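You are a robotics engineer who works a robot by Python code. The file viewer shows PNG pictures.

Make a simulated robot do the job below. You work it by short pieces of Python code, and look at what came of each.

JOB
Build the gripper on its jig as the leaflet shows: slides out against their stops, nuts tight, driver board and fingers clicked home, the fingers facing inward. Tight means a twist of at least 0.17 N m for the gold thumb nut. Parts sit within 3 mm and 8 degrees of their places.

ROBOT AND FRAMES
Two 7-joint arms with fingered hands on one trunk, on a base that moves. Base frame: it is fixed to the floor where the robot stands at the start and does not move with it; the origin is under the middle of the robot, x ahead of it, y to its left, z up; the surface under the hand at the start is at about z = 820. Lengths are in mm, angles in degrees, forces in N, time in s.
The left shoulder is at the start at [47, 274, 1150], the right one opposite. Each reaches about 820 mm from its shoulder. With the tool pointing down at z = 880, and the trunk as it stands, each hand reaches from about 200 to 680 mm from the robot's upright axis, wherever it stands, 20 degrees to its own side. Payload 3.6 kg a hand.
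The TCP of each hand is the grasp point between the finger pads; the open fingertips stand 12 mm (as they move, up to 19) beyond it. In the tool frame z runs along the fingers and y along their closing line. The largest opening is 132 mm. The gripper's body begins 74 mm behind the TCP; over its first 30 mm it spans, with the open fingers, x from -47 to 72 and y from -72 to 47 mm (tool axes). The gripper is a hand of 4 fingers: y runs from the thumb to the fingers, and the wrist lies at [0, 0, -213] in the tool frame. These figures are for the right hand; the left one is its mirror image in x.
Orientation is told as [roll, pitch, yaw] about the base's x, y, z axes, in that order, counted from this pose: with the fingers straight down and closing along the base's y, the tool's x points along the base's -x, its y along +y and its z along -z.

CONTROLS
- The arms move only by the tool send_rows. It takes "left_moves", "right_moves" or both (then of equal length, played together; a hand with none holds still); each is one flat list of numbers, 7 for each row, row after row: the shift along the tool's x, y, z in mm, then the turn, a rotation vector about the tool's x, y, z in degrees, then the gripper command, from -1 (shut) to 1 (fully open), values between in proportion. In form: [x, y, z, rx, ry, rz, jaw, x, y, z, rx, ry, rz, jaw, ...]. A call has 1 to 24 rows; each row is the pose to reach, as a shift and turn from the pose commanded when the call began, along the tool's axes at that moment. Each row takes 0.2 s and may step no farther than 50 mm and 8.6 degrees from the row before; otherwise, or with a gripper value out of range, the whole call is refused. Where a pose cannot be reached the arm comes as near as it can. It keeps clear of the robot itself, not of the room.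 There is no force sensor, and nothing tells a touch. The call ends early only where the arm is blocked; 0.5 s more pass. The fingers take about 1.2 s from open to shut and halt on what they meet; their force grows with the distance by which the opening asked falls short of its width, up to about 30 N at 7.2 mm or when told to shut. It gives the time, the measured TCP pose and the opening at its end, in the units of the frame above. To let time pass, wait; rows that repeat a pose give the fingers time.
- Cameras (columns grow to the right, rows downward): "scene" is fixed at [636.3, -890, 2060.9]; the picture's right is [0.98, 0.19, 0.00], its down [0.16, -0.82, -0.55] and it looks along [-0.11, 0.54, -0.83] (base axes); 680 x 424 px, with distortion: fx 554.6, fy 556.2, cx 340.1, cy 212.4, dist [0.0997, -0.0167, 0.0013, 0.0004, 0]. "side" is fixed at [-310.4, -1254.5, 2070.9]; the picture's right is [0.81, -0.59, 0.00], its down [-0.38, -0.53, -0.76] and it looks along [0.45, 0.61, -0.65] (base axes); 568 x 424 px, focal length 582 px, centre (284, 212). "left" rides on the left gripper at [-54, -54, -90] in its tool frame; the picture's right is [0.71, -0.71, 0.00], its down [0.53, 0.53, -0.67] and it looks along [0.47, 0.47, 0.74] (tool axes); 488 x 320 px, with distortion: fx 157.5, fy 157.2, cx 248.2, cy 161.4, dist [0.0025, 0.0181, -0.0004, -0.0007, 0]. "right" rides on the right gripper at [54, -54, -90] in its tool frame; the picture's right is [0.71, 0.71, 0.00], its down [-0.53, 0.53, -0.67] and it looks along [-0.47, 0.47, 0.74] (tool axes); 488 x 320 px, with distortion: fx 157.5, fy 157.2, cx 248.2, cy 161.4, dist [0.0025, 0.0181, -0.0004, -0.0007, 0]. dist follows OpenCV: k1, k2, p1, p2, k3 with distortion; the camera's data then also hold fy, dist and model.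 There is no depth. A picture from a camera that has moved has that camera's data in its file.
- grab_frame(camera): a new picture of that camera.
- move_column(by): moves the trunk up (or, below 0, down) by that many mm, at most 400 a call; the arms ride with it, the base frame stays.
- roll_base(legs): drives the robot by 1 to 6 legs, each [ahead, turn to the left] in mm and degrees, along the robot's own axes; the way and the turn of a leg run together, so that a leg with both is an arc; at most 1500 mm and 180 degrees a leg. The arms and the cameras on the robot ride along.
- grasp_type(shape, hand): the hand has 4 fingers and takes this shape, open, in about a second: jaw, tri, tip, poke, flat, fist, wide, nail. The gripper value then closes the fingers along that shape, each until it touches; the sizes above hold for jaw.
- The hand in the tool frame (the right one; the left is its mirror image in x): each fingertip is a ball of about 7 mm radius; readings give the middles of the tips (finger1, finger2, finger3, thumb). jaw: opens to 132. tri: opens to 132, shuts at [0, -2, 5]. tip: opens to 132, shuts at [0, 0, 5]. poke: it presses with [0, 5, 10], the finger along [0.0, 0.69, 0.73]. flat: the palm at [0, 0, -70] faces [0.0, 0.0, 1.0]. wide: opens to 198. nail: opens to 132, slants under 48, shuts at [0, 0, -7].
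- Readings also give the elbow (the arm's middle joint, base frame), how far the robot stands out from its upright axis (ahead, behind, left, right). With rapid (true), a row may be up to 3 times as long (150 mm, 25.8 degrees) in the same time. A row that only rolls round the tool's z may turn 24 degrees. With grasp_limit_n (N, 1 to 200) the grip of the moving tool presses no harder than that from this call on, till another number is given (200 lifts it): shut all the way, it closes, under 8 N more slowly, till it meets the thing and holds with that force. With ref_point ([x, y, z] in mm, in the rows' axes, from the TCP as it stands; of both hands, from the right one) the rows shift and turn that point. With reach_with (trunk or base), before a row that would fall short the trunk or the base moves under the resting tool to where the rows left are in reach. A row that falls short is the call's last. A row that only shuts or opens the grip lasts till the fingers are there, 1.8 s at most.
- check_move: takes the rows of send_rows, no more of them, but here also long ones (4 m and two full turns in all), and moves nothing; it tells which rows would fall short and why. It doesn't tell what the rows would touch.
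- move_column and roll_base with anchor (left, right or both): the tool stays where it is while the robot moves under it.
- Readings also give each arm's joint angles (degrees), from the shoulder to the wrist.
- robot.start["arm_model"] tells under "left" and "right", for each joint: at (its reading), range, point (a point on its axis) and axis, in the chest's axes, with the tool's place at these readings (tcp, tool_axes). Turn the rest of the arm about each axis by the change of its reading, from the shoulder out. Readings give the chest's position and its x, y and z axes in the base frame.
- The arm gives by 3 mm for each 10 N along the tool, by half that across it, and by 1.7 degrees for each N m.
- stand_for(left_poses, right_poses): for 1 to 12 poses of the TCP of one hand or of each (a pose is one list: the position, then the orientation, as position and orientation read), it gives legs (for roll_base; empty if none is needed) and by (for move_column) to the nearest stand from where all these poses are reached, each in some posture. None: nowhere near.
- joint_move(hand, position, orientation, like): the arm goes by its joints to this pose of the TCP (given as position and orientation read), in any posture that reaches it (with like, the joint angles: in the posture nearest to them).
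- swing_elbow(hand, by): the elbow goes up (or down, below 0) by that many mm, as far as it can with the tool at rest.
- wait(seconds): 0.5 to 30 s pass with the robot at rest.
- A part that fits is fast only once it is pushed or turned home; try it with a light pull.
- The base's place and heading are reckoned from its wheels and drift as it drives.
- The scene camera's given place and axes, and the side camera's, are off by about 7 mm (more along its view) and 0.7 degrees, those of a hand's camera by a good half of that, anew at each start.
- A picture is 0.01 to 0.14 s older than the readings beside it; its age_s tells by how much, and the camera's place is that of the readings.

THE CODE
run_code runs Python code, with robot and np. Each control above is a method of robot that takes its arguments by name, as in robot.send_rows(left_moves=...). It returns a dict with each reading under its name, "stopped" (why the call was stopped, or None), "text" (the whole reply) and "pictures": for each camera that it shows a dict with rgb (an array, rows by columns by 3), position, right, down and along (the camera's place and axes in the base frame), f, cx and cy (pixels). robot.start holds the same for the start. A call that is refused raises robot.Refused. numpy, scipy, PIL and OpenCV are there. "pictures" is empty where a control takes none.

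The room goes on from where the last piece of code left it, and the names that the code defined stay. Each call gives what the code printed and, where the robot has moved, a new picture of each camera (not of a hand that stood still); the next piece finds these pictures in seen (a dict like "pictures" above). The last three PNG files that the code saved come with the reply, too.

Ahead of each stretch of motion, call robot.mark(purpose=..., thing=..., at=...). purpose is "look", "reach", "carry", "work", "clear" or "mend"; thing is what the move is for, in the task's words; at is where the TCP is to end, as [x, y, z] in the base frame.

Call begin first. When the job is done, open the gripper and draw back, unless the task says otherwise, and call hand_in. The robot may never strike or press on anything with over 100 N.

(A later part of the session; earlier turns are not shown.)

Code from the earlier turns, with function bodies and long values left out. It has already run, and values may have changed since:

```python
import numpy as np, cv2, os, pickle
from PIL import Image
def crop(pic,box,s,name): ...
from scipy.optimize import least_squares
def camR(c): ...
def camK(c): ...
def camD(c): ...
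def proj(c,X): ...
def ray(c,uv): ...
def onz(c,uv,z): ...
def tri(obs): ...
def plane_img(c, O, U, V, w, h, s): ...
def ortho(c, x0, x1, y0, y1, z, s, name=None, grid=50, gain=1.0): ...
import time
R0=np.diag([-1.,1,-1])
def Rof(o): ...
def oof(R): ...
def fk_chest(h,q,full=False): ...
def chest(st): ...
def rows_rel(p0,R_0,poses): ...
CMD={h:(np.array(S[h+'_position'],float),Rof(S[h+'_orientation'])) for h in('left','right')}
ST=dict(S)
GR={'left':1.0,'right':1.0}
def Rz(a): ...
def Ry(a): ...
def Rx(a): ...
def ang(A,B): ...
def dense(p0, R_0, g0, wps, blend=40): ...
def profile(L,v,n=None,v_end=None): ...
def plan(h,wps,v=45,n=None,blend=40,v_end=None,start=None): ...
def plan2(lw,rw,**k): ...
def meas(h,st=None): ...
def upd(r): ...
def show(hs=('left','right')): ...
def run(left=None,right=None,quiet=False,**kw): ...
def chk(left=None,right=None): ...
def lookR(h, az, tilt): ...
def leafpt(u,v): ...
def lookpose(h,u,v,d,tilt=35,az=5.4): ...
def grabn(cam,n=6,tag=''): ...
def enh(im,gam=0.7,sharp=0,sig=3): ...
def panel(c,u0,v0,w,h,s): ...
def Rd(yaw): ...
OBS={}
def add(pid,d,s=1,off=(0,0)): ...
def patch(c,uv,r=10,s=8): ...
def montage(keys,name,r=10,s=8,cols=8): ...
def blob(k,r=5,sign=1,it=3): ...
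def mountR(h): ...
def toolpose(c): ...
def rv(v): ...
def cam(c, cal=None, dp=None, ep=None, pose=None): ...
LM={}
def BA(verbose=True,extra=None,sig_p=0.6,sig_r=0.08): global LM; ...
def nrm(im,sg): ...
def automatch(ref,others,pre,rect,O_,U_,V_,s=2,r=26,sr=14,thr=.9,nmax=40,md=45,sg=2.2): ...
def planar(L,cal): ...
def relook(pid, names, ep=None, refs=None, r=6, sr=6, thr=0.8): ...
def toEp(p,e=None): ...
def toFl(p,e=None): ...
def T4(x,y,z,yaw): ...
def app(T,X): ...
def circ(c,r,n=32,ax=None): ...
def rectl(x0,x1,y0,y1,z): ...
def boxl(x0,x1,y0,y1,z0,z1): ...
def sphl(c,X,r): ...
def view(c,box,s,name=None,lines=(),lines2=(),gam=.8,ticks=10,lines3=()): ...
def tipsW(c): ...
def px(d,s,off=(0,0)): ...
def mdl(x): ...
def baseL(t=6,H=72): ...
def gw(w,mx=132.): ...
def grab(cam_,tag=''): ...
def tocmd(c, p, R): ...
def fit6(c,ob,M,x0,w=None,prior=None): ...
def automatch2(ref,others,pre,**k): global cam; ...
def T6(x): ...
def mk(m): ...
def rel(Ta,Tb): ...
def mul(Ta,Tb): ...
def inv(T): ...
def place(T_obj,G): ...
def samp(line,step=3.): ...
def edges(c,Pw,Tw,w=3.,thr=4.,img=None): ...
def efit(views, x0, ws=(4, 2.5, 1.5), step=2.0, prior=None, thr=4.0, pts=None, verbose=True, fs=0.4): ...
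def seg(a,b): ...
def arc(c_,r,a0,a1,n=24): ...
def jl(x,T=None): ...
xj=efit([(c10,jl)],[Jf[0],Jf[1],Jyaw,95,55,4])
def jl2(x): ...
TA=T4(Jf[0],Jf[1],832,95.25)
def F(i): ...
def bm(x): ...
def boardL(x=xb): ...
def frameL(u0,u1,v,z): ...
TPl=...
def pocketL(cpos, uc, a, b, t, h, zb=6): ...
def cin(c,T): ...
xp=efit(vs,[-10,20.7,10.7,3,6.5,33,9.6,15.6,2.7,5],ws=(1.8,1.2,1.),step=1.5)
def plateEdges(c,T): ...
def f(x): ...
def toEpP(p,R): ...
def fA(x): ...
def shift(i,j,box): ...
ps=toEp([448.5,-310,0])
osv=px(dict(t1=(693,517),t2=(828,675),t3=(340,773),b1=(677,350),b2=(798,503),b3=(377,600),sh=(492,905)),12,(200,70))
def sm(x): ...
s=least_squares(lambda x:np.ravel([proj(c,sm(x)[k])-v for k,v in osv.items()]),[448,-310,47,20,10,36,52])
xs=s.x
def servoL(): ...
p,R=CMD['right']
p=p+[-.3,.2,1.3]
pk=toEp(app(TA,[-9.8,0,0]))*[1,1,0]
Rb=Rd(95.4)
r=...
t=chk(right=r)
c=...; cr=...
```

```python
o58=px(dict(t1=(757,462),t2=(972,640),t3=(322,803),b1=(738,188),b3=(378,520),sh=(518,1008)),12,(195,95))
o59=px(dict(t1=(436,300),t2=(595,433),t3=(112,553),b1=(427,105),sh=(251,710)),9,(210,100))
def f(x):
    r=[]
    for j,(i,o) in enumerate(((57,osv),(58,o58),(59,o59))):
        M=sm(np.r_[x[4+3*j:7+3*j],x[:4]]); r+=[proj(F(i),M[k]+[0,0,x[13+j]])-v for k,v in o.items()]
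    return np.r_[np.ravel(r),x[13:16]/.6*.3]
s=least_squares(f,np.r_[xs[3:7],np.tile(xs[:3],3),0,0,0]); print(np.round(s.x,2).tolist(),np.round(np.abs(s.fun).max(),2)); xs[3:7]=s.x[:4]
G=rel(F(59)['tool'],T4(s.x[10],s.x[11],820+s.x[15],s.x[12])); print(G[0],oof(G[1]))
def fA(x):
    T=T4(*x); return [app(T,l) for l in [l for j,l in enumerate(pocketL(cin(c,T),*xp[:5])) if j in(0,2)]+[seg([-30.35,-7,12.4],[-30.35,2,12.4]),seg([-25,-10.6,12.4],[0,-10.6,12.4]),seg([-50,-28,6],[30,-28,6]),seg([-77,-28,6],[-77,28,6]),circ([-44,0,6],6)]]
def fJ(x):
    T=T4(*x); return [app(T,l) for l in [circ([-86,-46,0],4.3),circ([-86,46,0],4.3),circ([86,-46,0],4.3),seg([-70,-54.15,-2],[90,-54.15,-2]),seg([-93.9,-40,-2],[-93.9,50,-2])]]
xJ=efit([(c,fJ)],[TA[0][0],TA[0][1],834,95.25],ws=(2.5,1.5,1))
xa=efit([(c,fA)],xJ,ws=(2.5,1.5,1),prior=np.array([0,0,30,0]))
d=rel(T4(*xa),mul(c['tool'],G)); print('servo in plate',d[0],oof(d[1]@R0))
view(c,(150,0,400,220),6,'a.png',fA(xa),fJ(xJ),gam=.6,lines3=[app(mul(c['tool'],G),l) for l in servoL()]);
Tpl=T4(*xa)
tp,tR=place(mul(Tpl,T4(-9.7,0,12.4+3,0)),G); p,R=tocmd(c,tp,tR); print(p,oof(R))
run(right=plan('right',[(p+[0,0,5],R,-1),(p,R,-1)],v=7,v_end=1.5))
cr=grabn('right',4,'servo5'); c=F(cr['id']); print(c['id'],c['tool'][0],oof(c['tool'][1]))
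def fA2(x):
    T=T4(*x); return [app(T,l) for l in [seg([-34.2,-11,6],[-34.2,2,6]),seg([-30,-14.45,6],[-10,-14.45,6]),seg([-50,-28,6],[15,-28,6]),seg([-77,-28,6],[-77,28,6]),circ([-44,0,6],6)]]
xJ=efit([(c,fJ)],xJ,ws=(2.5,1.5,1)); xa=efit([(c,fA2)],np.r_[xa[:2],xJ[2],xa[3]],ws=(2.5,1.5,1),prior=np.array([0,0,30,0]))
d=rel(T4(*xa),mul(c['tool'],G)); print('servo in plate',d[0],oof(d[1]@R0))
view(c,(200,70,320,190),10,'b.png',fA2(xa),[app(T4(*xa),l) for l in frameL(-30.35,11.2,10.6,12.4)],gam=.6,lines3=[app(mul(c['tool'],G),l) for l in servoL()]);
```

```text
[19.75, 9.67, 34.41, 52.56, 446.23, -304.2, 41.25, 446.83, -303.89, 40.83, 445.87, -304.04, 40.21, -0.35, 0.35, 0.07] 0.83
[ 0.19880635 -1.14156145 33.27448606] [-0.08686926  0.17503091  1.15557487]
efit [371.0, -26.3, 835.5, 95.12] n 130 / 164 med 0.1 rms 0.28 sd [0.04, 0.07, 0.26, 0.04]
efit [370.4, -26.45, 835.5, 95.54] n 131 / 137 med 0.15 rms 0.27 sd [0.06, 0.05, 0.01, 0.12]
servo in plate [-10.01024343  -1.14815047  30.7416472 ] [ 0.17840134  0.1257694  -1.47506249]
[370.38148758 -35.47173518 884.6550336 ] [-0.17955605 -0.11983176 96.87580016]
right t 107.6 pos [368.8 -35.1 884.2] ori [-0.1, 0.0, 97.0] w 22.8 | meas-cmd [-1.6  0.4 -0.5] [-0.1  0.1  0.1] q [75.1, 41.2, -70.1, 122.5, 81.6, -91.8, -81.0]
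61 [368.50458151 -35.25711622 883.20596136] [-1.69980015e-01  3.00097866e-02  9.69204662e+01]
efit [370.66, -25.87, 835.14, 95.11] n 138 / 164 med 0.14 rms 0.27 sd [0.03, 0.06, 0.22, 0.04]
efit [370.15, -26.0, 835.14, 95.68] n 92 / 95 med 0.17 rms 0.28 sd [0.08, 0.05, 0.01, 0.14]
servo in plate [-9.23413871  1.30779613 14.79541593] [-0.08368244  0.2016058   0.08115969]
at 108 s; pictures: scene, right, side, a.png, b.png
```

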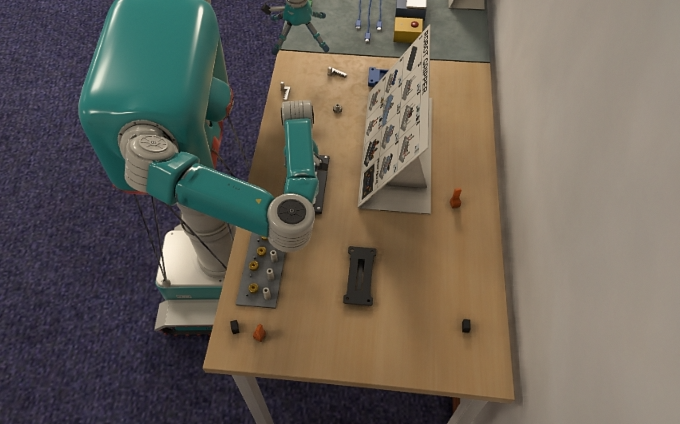

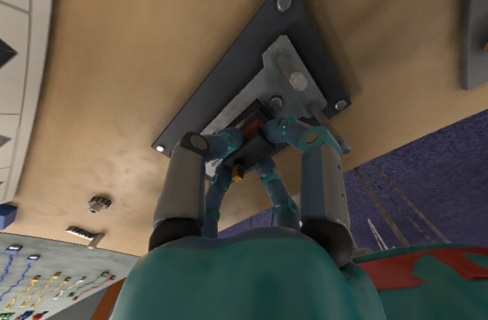

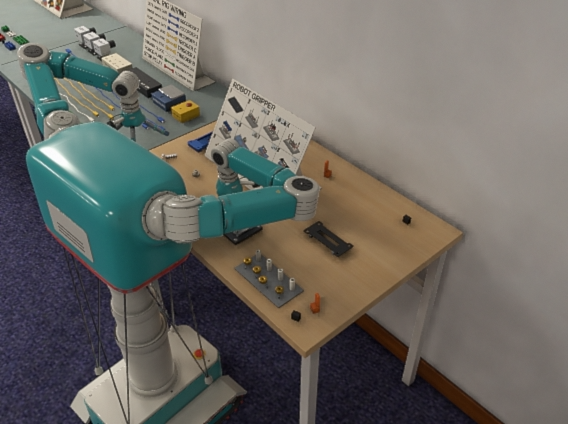

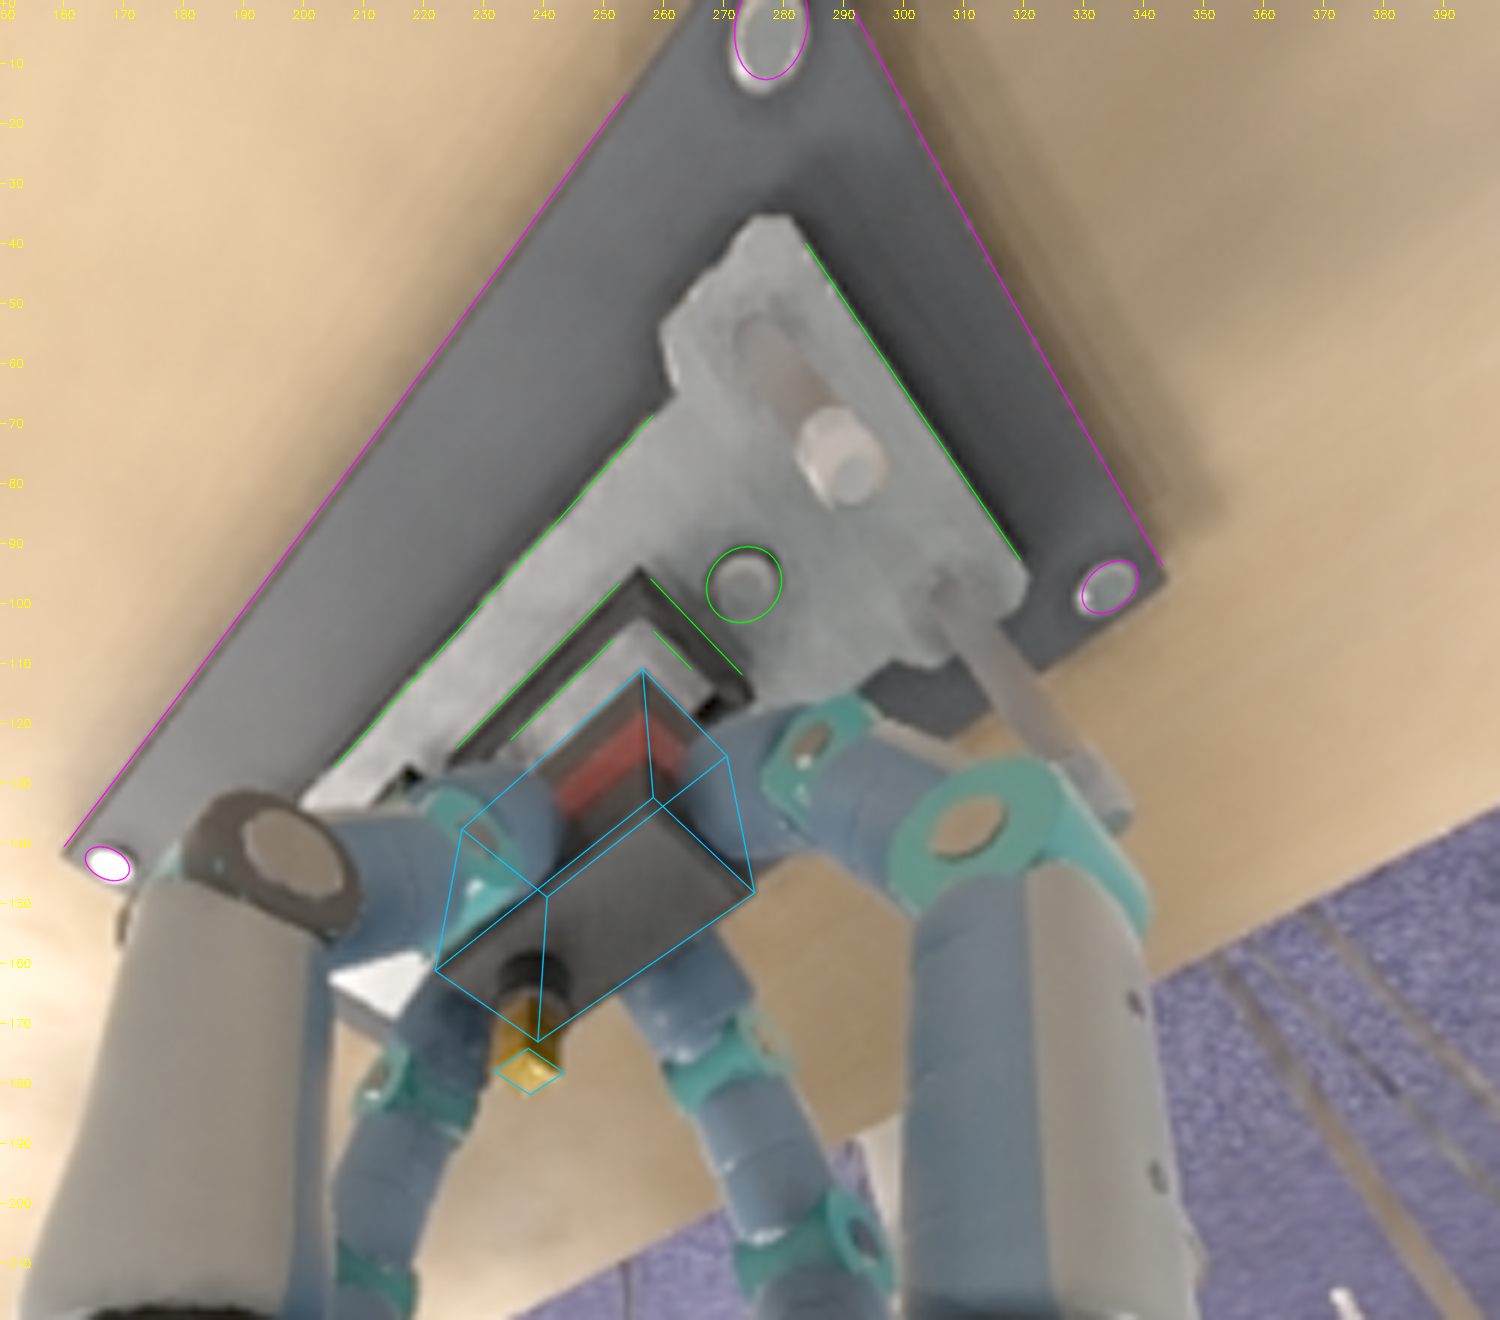

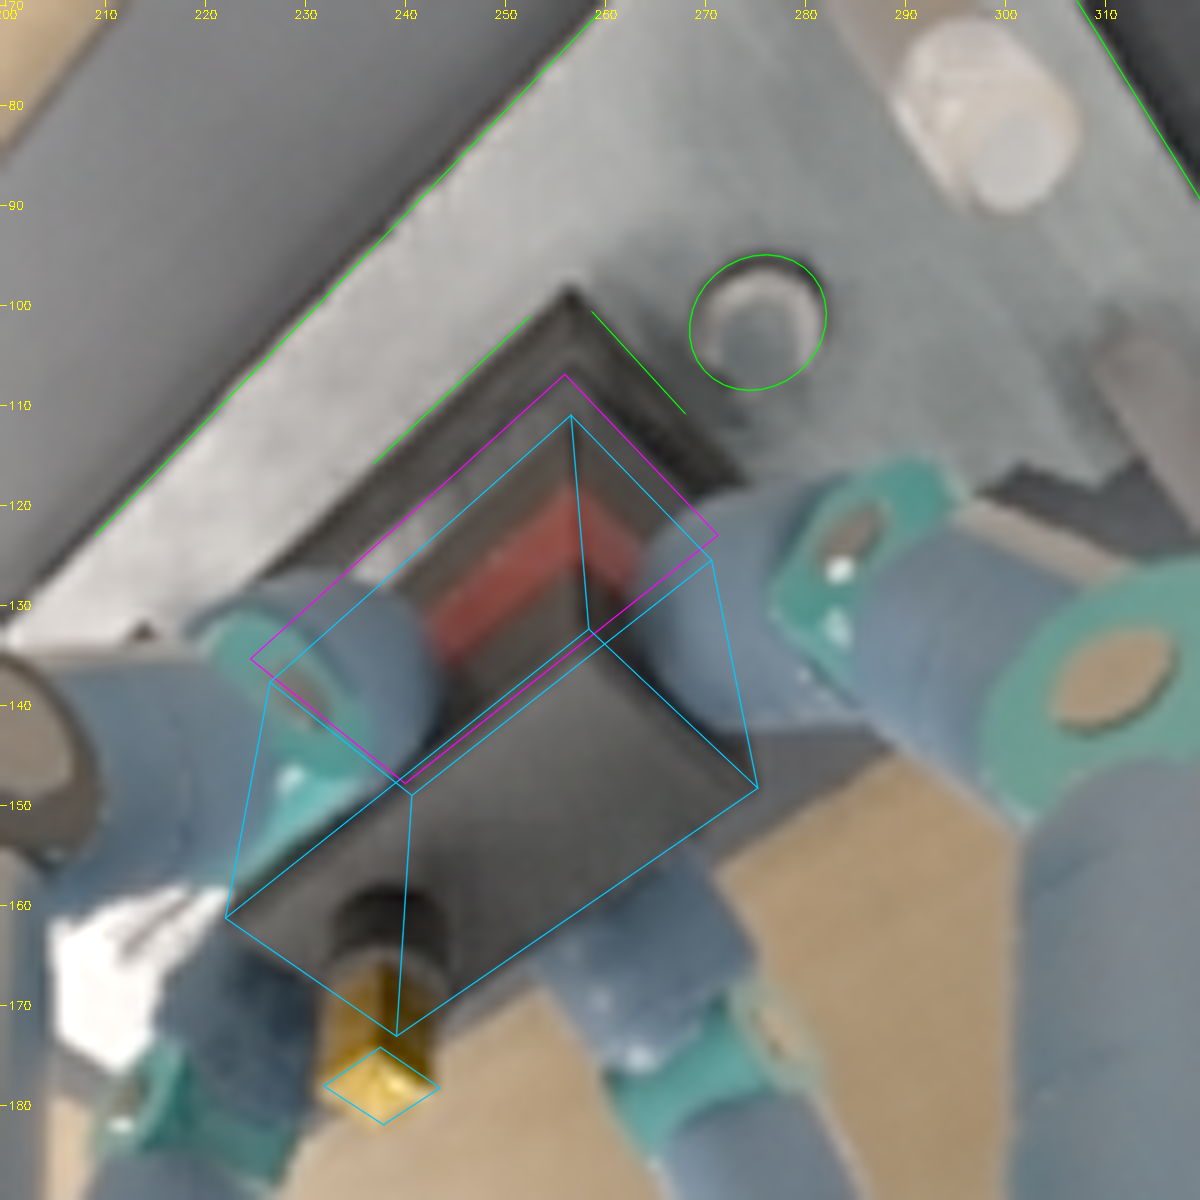

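```python
p,R=CMD['right']; p=p+Tpl[1]@[-0.1,-0.8,0]
run(right=[(p+[0,0,-d],R,-1) for d in(0.5,2,4,6,8,10,11.5)])
cr=grabn('right',3,'servo6'); c=F(cr['id']); print(c['id'],c['tool'][0],oof(c['tool'][1]))
def fJ(x):
    T=T4(*x); return [app(T,l) for l in [circ([u,v,0],4.3) for u,v in((-86,-46),(-86,46),(86,-46))]]
xJ=efit([(c,fJ)],[370,-25.6,834,95.2],ws=(2.5,1.5,1),step=1); xa=efit([(c,fA2)],np.r_[xa[:2],xJ[2],xa[3]],ws=(2.5,1.5,1),prior=np.array([0,0,30,0]))
d=rel(T4(*xa),mul(c['tool'],G)); print('servo in plate',d[0],oof(d[1]@R0))
view(c,(200,70,320,190),10,'b.png',fA2(xa),[app(T4(*xa),l) for l in frameL(-30.35,11.2,10.6,12.4)],gam=.6,lines3=[app(mul(c['tool'],G),l) for l in servoL()]);
```

```text
right t 109.6 pos [369.2 -35.9 872.3] ori [-0.1, 0.0, 97.0] w 22.6 | meas-cmd [-2.  -0.4 -0.9] [-0.1  0.1  0.1] q [74.1, 41.0, -71.1, 122.0, 80.1, -91.0, -81.5]
62 [369.73536786 -36.09243841 872.43594987] [-8.43519635e-02 -5.43900896e-02  9.69033910e+01]
efit [370.12, -25.7, 834.32, 95.18] n 65 / 81 med 0.26 rms 0.4 sd [0.11, 0.07, 0.17, 0.06]
efit [370.15, -26.35, 834.32, 95.52] n 91 / 95 med 0.1 rms 0.24 sd [0.07, 0.05, 0.01, 0.12]
servo in plate [-9.79757321  0.15177027  4.84377341] [0.0036312  0.11895055 0.22733268]
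at 110 s; pictures: scene, right, side, b.png
```

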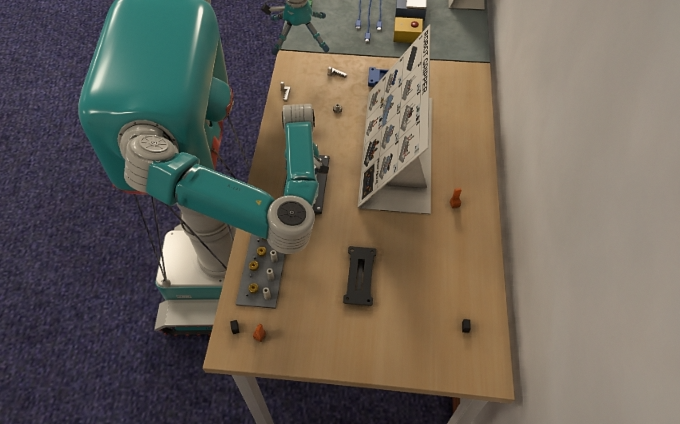

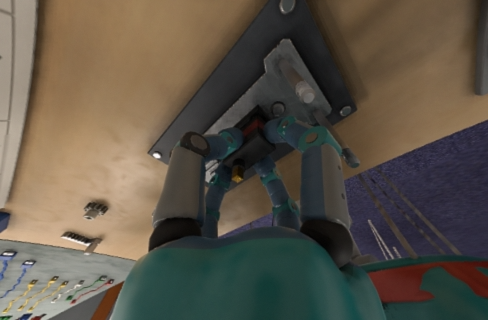

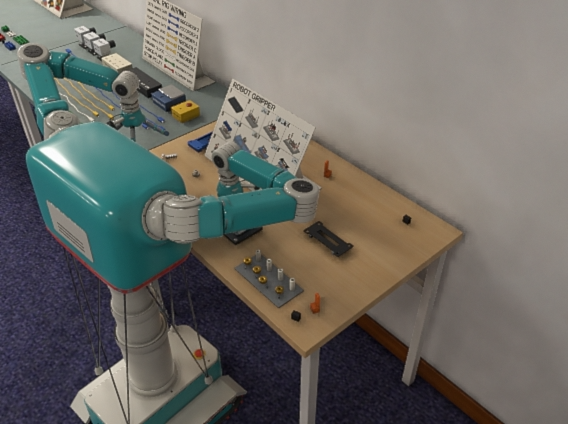

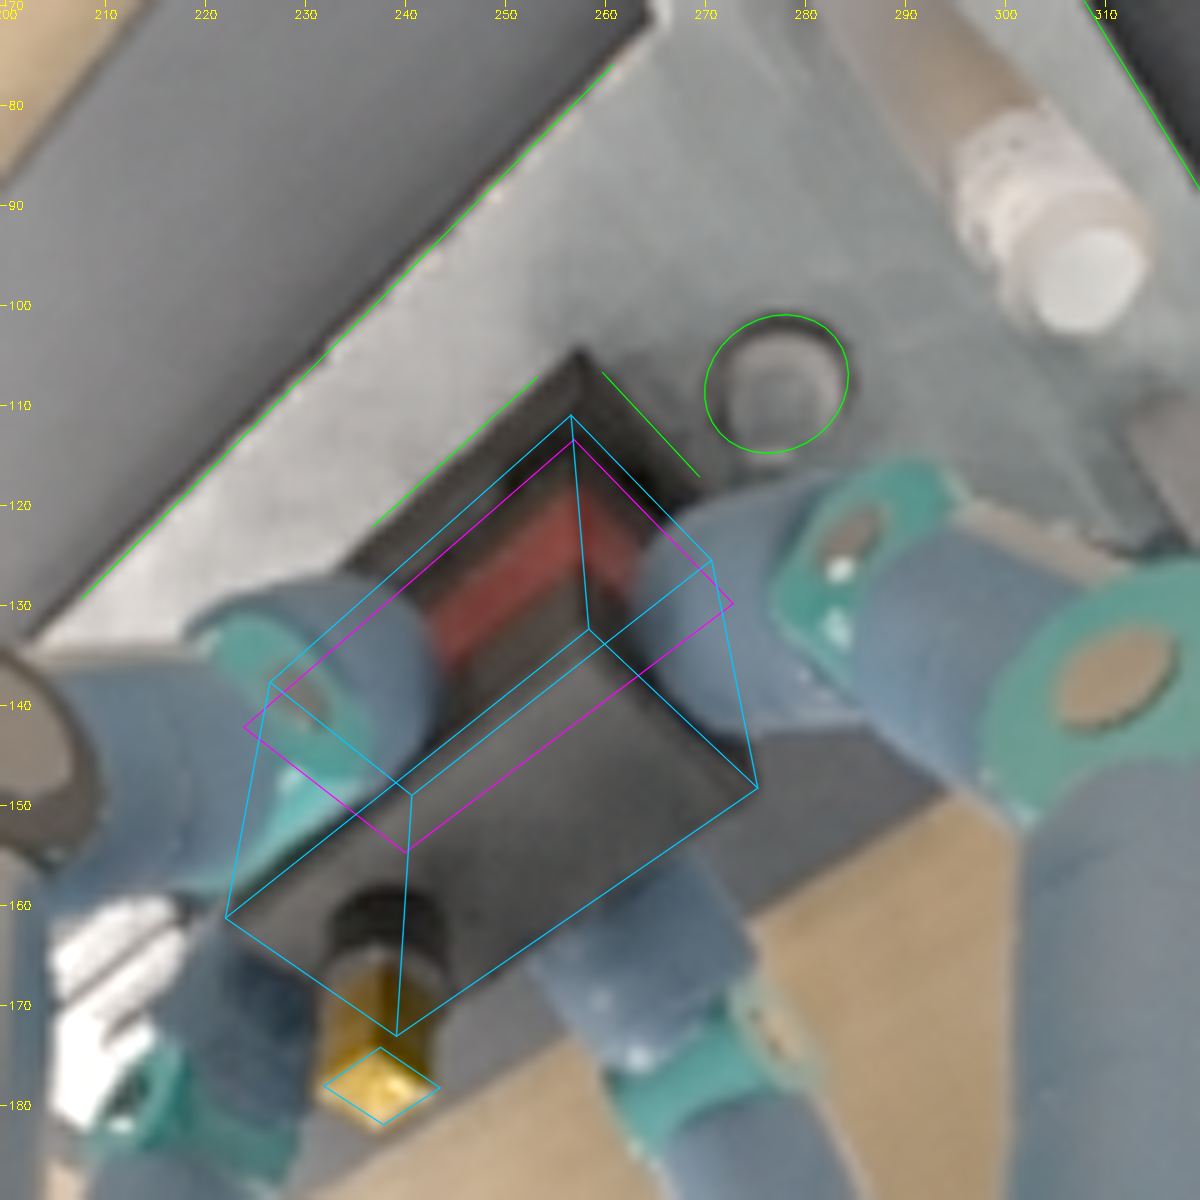

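```python
p,R=CMD['right']
run(right=[(p+[0,0,-2],R,-1),(p+[0,0,-3.5],R,-1)])
robot.mark(purpose='clear',thing='servo',at=[370,-36,935])
run(right=[(p+[0,0,-1],R,-1),(p+[0,0,-.5],R,gw(52))])
cr=grab('right','servo7')
p,R=CMD['right']; ps=toEp(LM['s1']); RS=Rd(50.4)
r=plan('right',[(p+[0,0,62],R,gw(52)),(ps*[1,1,0]+[1.2,0,928],RS,gw(40)),(ps*[1,1,0]+[1.2,0,895],RS,gw(40))],v=35,blend=15,v_end=3)
print(len(r)); t=chk(right=r)
if 'every row' in t:
    robot.mark(purpose='reach',thing='spacer',at=[343,-224,860])
    run(right=r)
    cr=grabn('right',4,'sp1a'); c=F(cr['id']); print(c['id'],c['tool'][0],oof(c['tool'][1]))
    view(c,(190,70,310,240),8,'a.png',[circ(LM['s1'],7.5),circ(LM['s1'],4),circ(LM['s1']-[0,0,40],7.5)],gam=.7);
    view(F(57),(320,0,440,150),9,'b.png',[circ(LM[k],r_) for k in('s3','s2') for r_ in(7.5,4)],gam=.7);
```

```text
right t 110.5 pos [370.5 -36.9 870.8] ori [-0.2, 0.0, 97.0] w 23.0 | meas-cmd [-0.7 -1.4  1.1] [-0.1 -0.   0.1] q [74.0, 41.0, -71.2, 122.0, 79.8, -90.9, -81.4]
right t 112.0 pos [370.7 -36.5 873.3] ori [-0.1, 0.0, 97.0] w 52.9 | meas-cmd [-0.5 -1.   0.6] [-0.1  0.1  0.1] q [74.2, 41.0, -71.1, 122.0, 80.1, -91.0, -81.4]
13
right hand would fall short: row 11, 12 (row 11: joint 4, 6 at its end (1 is at the shoulder); short by 15.0 mm and 2.0 degrees; another posture of the arm reaches the last pose; with reach_with the robot looks for a place from which the rows are in reach)
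at 112 s; pictures: scene, right, side
```

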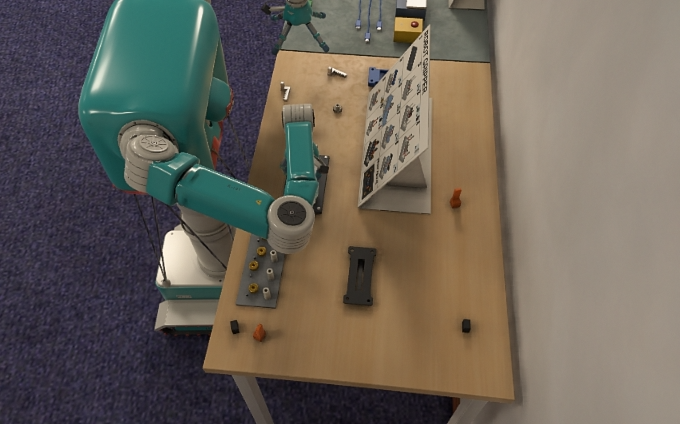

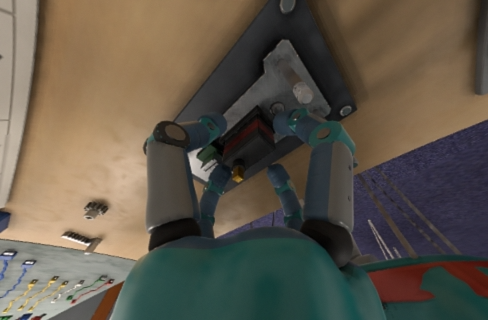

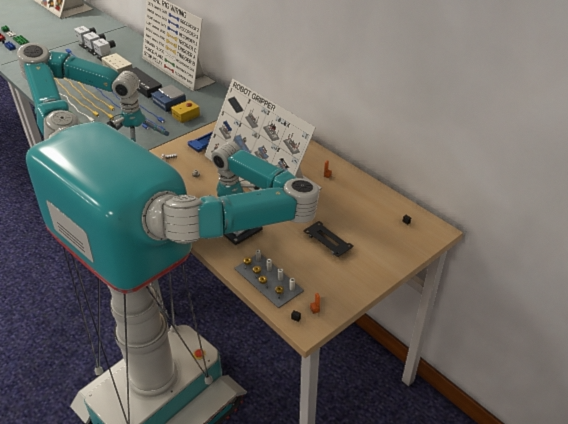

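```python
robot.mark(purpose='clear',thing='servo',at=[370,-36,993])
before={h:meas(h)[0] for h in CMD}
rr=robot.move_column(by=120); upd(rr); print(rr['text'])
for h in CMD:
    d=meas(h)[0]-before[h]; print(h,d)
    CMD[h]=(CMD[h][0]+[0,0,120],CMD[h][1]) if np.abs(d-[0,0,120]).max()<3 else meas(h)
cr=grabn('right',4,'up'); c=F(cr['id']); print(c['id'],c['tool'][0],oof(c['tool'][1]))
view(c,(160,10,340,190),7,'a.png',[app(TPl,l) for l in baseL(6,72.6)],jl(xj),gam=.6,lines3=[app(mul(TPl,T4(-9.8,0,6,0)),l) for l in servoL()]);
r=plan('right',[(ps*[1,1,0]+[1.2,10,935],RS,gw(40)),(ps*[1,1,0]+[1.2,0,895],RS,gw(40))],v=35,blend=35,v_end=3)
t=chk(right=r)
```

```text
t: 114.1
left_position: [264.5, 397.0, 1066.4]
left_orientation: [0.2, -0.2, -119.1]
left_grip_width: 195.8
left_shape: wide
left_fingertips: [[-104.4, 0.2, -18.0], [-0.7, 103.8, -18.8], [103.9, 0.4, -18.0], [0.6, -105.1, -20.1]]
left_joint angles: [54.6, 88.5, -48.6, 134.3, -84.0, 87.7, -160.5]
left_elbow: [49.5, 589.7, 1290.8]
right_position: [369.7, -35.7, 991.3]
right_orientation: [-0.1, 0.0, 97.0]
right_grip_width: 52.1
right_shape: jaw
right_fingertips: [[32.9, -0.1, 5.2], [0.3, 33.0, 4.9], [-35.0, 0.4, 6.1], [0.3, -32.7, 5.2]]
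right_joint angles: [71.8, 40.0, -71.4, 120.2, 79.2, -90.8, -83.0]
right_elbow: [411.1, -321.1, 1209.3]
trunk travel left (down, up): [-524.0, 151.0]
robot x, y, heading: [16.8, 3.4, 11.0]
stands out: [415.0, 258.0, 639.0, 451.0]
chest position: [16.1, 3.9, 1247.3]
chest axes: [[0.9815, 0.1913, -0.0076], [-0.1913, 0.9815, -0.0001], [0.0075, 0.0016, 1.0]]
left [  1.1   1.3 118.7]
right [ -1.    0.8 118. ]
64 [370.23412927 -35.69951546 991.43388619] [-8.23218264e-02 -4.79951418e-02  9.69055272e+01]
every row is in reach
at 114 s; pictures: scene, right, left, side, a.png
```

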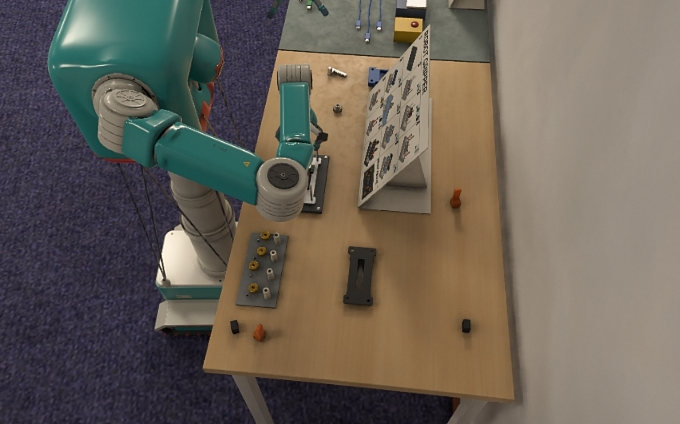

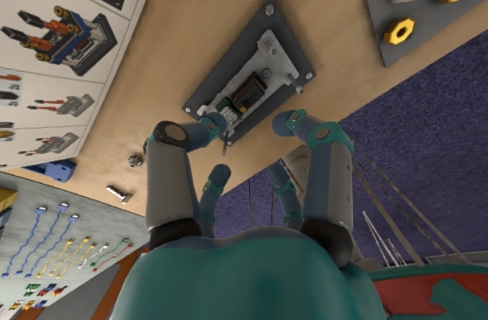

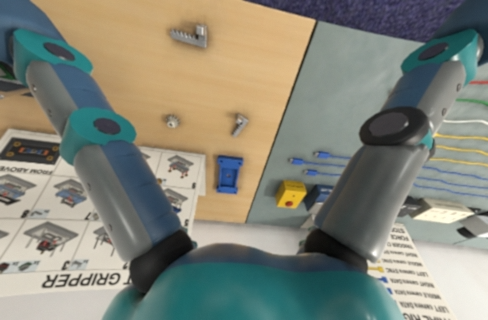

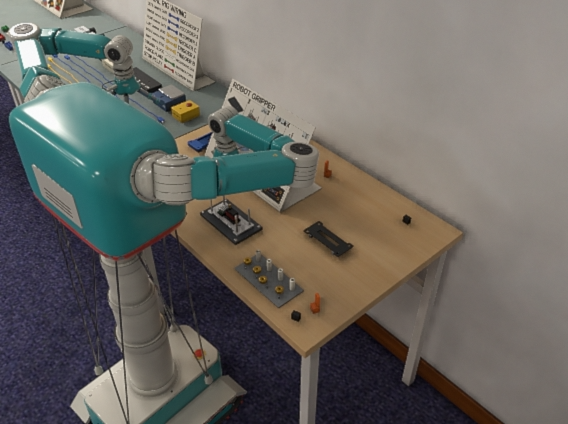

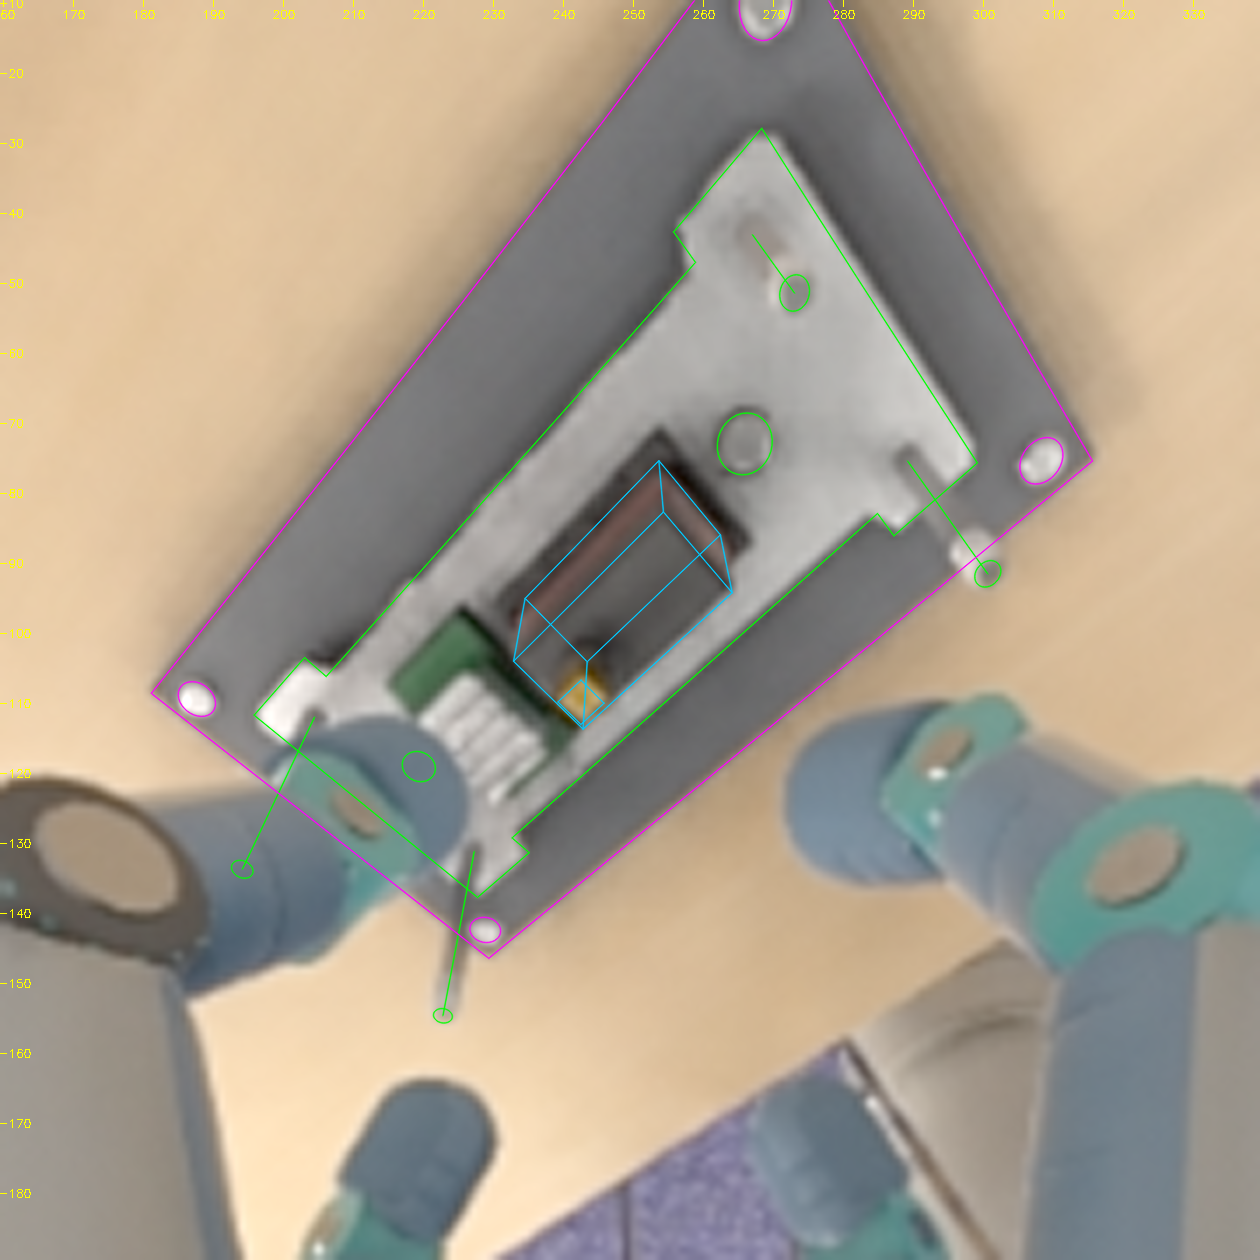

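```python
cl=grabn('left',4,'leftparts2'); print(cl['id'])
robot.mark(purpose='reach',thing='spacer',at=[343,-224,860])
run(right=r)
cr=grabn('right',4,'sp1a'); c=F(cr['id']); print(c['id'],c['tool'][0],oof(c['tool'][1]))
view(c,(190,0,310,170),8,'a.png',[circ(LM[k],r_) for k in('s1','s2') for r_ in(7.5,4)]+[circ(LM['s1']-[0,0,40],7.5)],gam=.7);
view(F(57),(320,0,440,150),9,'b.png',[circ(LM[k],r_) for k in('s3','s2') for r_ in(7.5,4)],gam=.7);
```

```text
65
right t 116.9 pos [ 343.2 -222.7  895.2] ori [0.0, -0.1, 50.3] w 39.6 | meas-cmd [-1.3  1.7  0.2] [ 0.1 -0.1 -0.1] q [44.9, 71.1, -72.8, 135.4, 61.3, -76.6, -52.9]
66 [ 343.64880466 -222.41400133  895.31365072] [ 6.12135921e-04 -1.34197088e-01  5.02290011e+01]
at 117 s; pictures: scene, right, side, a.png, b.png
```

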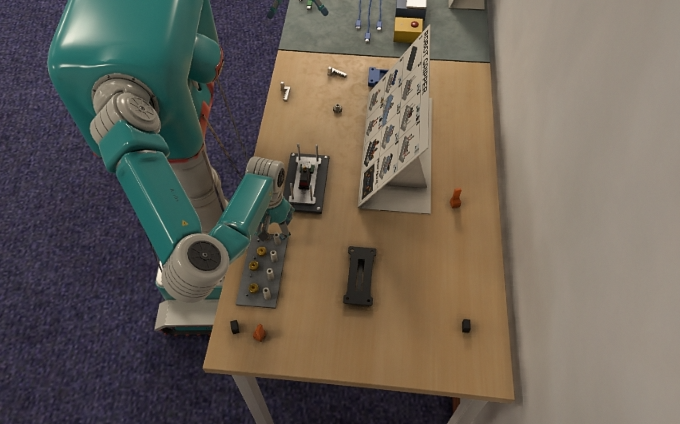

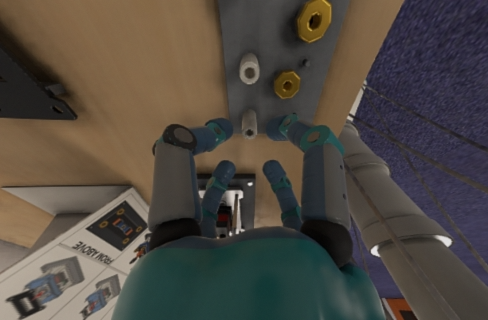

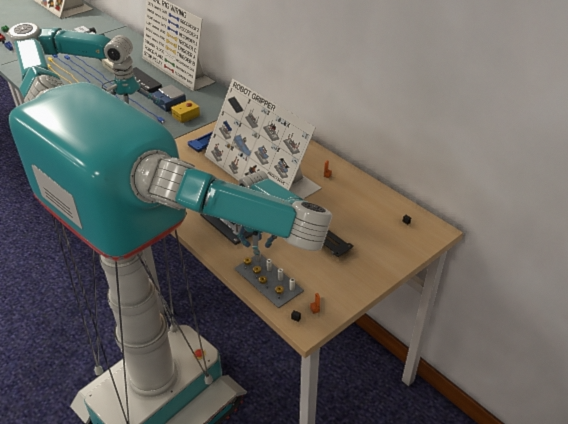

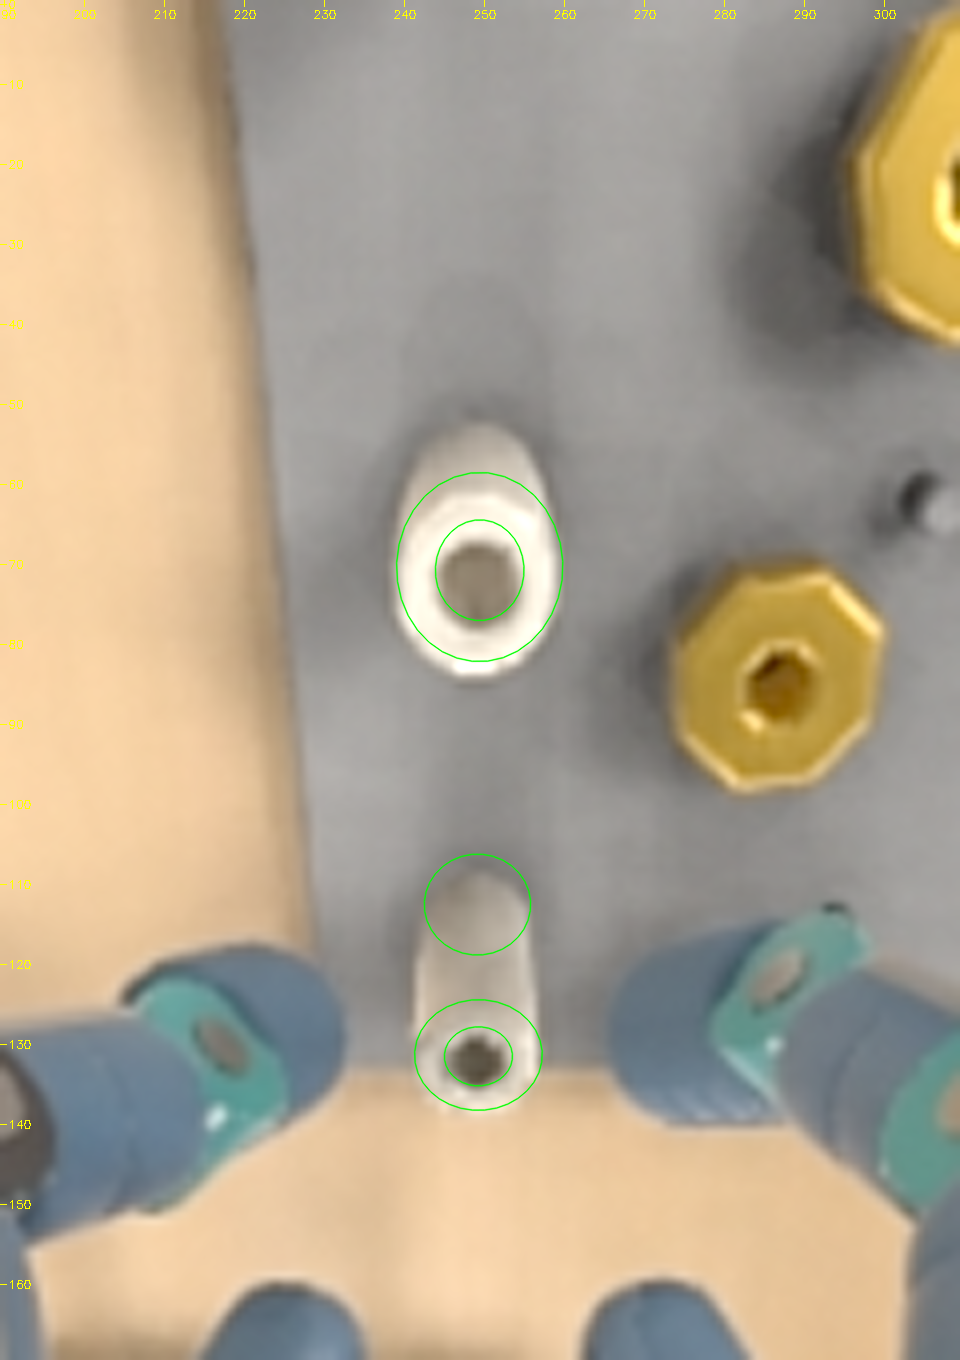

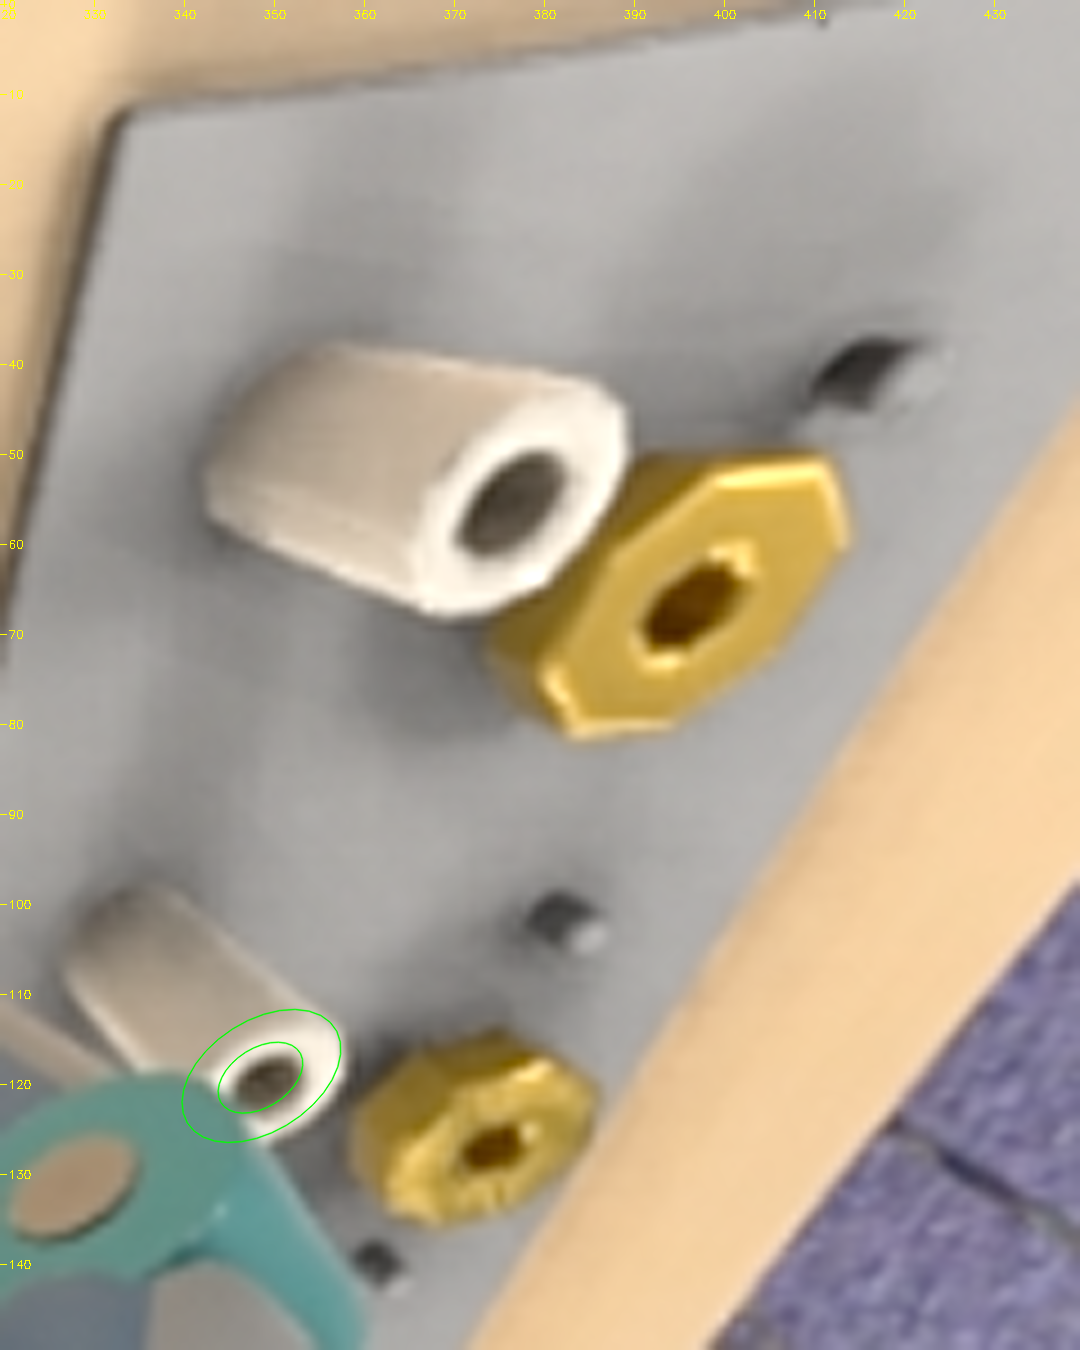

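```python
def obs_circle(pid,n,r,dz=0.,ws=(2.5,1.5,1.),X=None,thr=3.):
    c_=F(pid); X=LM[n] if X is None else X
    f=lambda x:[circ([x[0],x[1],X[2]+dz],x[2])]
    x=efit([(c_,f)],[X[0],X[1],r],ws=ws,step=.8,verbose=False,thr=thr,prior=np.array([0,0,.5]))
    OBS[(pid,n)]=proj(c_,[x[0],x[1],X[2]+dz]); return (pid,n,np.round([x[0]-X[0],x[1]-X[1],x[2]],2).tolist())
out=[]
for pid,ns in {66:['s1','s2','n1','n2'],57:['s3','s4','n3','n4'],58:['s3','n3'],14:['s3'],15:['s3','s4','n4']}.items():
    for n in ns: out.append(obs_circle(pid,n,3.4,ws=(3,2,1.2)))
for pid,ns in {10:['jA','jB','jC','jD'],38:['jA','jB','jD'],44:['jA','jB','jC','jD'],49:['jA','jC'],60:['jB','jC','jD'],62:['jB','jC','jD'],64:['jA','jB','jC','jD'],33:['jA','jD']}.items():
    for n in ns: out.append(obs_circle(pid,n,4.4))
print(out)
for k in [(29,'cov1'),(30,'cov1')]: OBS.pop(k,None)
def planar2(L,cal):
    X=np.array([v for n,v in L.items() if n[:2] in('La','Lb','lf')]); X=X-X.mean(0); nn=np.linalg.svd(X,full_matrices=False)[2][2]; nn*=np.sign(nn[2])
    r=[X@nn/0.2]
    for grp in(('jA','jB','jC','jD'),('s1','s2','s3','s4'),('jE','jF'),('n1','n2','n3','n4')):
        z=np.array([L[n][2] for n in grp]); r.append((z-z.mean())/0.15)
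    r.append(np.array([np.linalg.norm(L['jA']-L['jD'])-172,np.linalg.norm(L['jB']-L['jC'])-172,np.linalg.norm(L['jA']-L['jB'])-92,np.linalg.norm(L['jC']-L['jD'])-92])/.15)
    return np.concatenate(r)
t0=time.time(); D=BA(extra=planar2); print(time.time()-t0)
for n,v in LM.items():
    if n[0] in 'jsn': print(n,np.round(v,1),end='; ')
```

```text
[(66, 's1', [0.26, 0.97, 3.39]), (66, 's2', [-0.06, 1.26, 3.75]), (66, 'n1', [-2.88, -2.46, 4.18]), (66, 'n2', [0.12, 0.96, 3.69]), (57, 's3', [-1.3, 0.75, 3.46]), (57, 's4', [-1.13, 1.36, 3.5]), (57, 'n3', [-0.59, 0.88, 3.43]), (57, 'n4', [-0.92, 1.34, 3.69]), (58, 's3', [-1.16, 1.37, 3.43]), (58, 'n3', [-1.77, 2.05, 3.51]), (14, 's3', [0.11, -0.13, 3.57]), (15, 's3', [0.23, -0.22, 3.53]), (15, 's4', [0.12, 0.17, 3.49]), (15, 'n4', [-0.08, -0.1, 4.07]), (10, 'jA', [0.17, -0.28, 4.41]), (10, 'jB', [0.23, -0.12, 4.05]), (10, 'jC', [0.07, 0.22, 4.19]), (10, 'jD', [0.11, 0.1, 4.56]), (38, 'jA', [0.43, 0.29, 3.52]), (38, 'jB', [0.85, 0.53, 3.55]), (38, 'jD', [-0.04, -0.2, 4.5]), (44, 'jA', [0.82, 0.21, 3.91]), (44, 'jB', [0.85, 0.5, 3.75]), (44, 'jC', [0.52, 0.02, 4.47]), (44, 'jD', [-0.05, -0.52, 4.4]), (49, 'jA', [-0.34, 1.61, 3.68]), (49, 'jC', [0.06, 0.35, 4.46]), (60, 'jB', [0.48, 0.6, 3.68]), (60, 'jC', [0.14, -0.06, 4.4]), (60, 'jD', [-0.52, -0.47, 4.49]), (62, 'jB', [0.14, 0.5, 3.58]), (62, 'jC', [0.22, -0.26, 4.61]), (62, 'jD', [-0.53, -0.38, 4.47]), (64, 'jA', [-0.72, 0.74, 3.58]), (64, 'jB', [0.31, 0.26, 3.56]), (64, 'jC', [-0.03, -0.23, 4.36]), (64, 'jD', [-0.98, -0.42, 3.98]), (33, 'jA', [-0.44, 0.28, 3.88]), (33, 'jD', [-0.93, -1.1, 4.54])]
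left [-0.81 -1.16 -0.14  0.3   0.34 -0.02] +- [0.63 0.61 0.87 0.07 0.08 0.08]
right [ 2.27 -3.3  -6.07 -0.16 -0.12  0.07] +- [0.35 0.33 0.88 0.05 0.06 0.06]
scene [ -0.13   1.67 -10.18  -0.65  -0.03  -0.09] +- [4.09 2.95 3.62 0.16 0.17 0.09]
side [ 1.92 -1.88 -2.63  0.02  0.21 -0.03] +- [4.11 3.09 4.52 0.13 0.15 0.1 ]
1 right [ 0.24  0.41 -0.11  0.04 -0.02  0.04]
2 left [-0.24 -0.15  0.16  0.02  0.01 -0.01]
8 right [-0.35  0.07 -0.2   0.03 -0.03 -0.01]
9 left [-0.05 -0.9  -0.1   0.03  0.02  0.01]
10 right [ 0.64  0.23 -0.09 -0.01  0.1  -0.04]
11 left [-0.08  0.09  0.07 -0.05  0.01 -0.  ]
14 right [-0.17  0.26  0.32 -0.02  0.02  0.01]
15 right [-0.13 -0.01  0.27  0.02 -0.02  0.  ]
29 right [ 0.13  0.    0.46 -0.    0.02 -0.  ]
30 right [-0.08 -0.22  0.5   0.03 -0.02 -0.02]
31 left [-0.05  0.53 -0.21  0.05  0.    0.02]
33 right [ 0.07  0.48 -0.28  0.02 -0.    0.01]
38 right [-0.32  0.2   0.14  0.01  0.02  0.  ]
44 right [-0.36  0.25 -0.02  0.01  0.02 -0.01]
49 right [ 0.35 -0.23 -0.31 -0.01 -0.02  0.03]
57 right [ 0.49 -0.41  0.32 -0.01  0.02  0.02]
58 right [-0.05 -0.41 -0.34 -0.   -0.02  0.01]
60 right [-0.05 -0.04 -0.18 -0.01  0.   -0.  ]
62 right [-0.07  0.07 -0.12 -0.    0.01 -0.02]
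64 right [ 0.17  0.09 -0.36  0.   -0.01  0.01]
66 right [-0.11 -0.32  0.18  0.01  0.   -0.03]
ep {0: array([0., 0., 0.]), 1: array([ 0.76, -0.48, -0.58]), 2: array([ 0.13, -0.07, -0.03])}
rms 0.17574843833488485 [((1, 'n1'), [0.1, -0.9]), ((66, 'n1'), [-1.7, 1.3])]
122.09533023834229
jA [316.4  55.5 834.1]; jB [407.9  63.9 834.1]; jC [ 424.  -107.4  834.1]; jD [ 332.4 -115.7  834.1]; jE [364.5  32.1 841.5]; jF [374.  -69.6 841.5]; n1 [ 309.  -217.9  841.1]; n2 [ 313.  -262.1  841.1]; n3 [ 304.4 -304.8  841. ]; n4 [ 320.5 -363.2  841.2]; s1 [ 343.7 -224.2  863.2]; s2 [ 348.1 -274.2  863.3]; s3 [ 352.6 -324.1  863.2]; s4 [ 357.3 -374.   863.2]; sh [ 486.7 -229.4  872. ]; stand [713.8 -61.4 822.6];
at 117 s; pictures: none, as the robot has not moved
```

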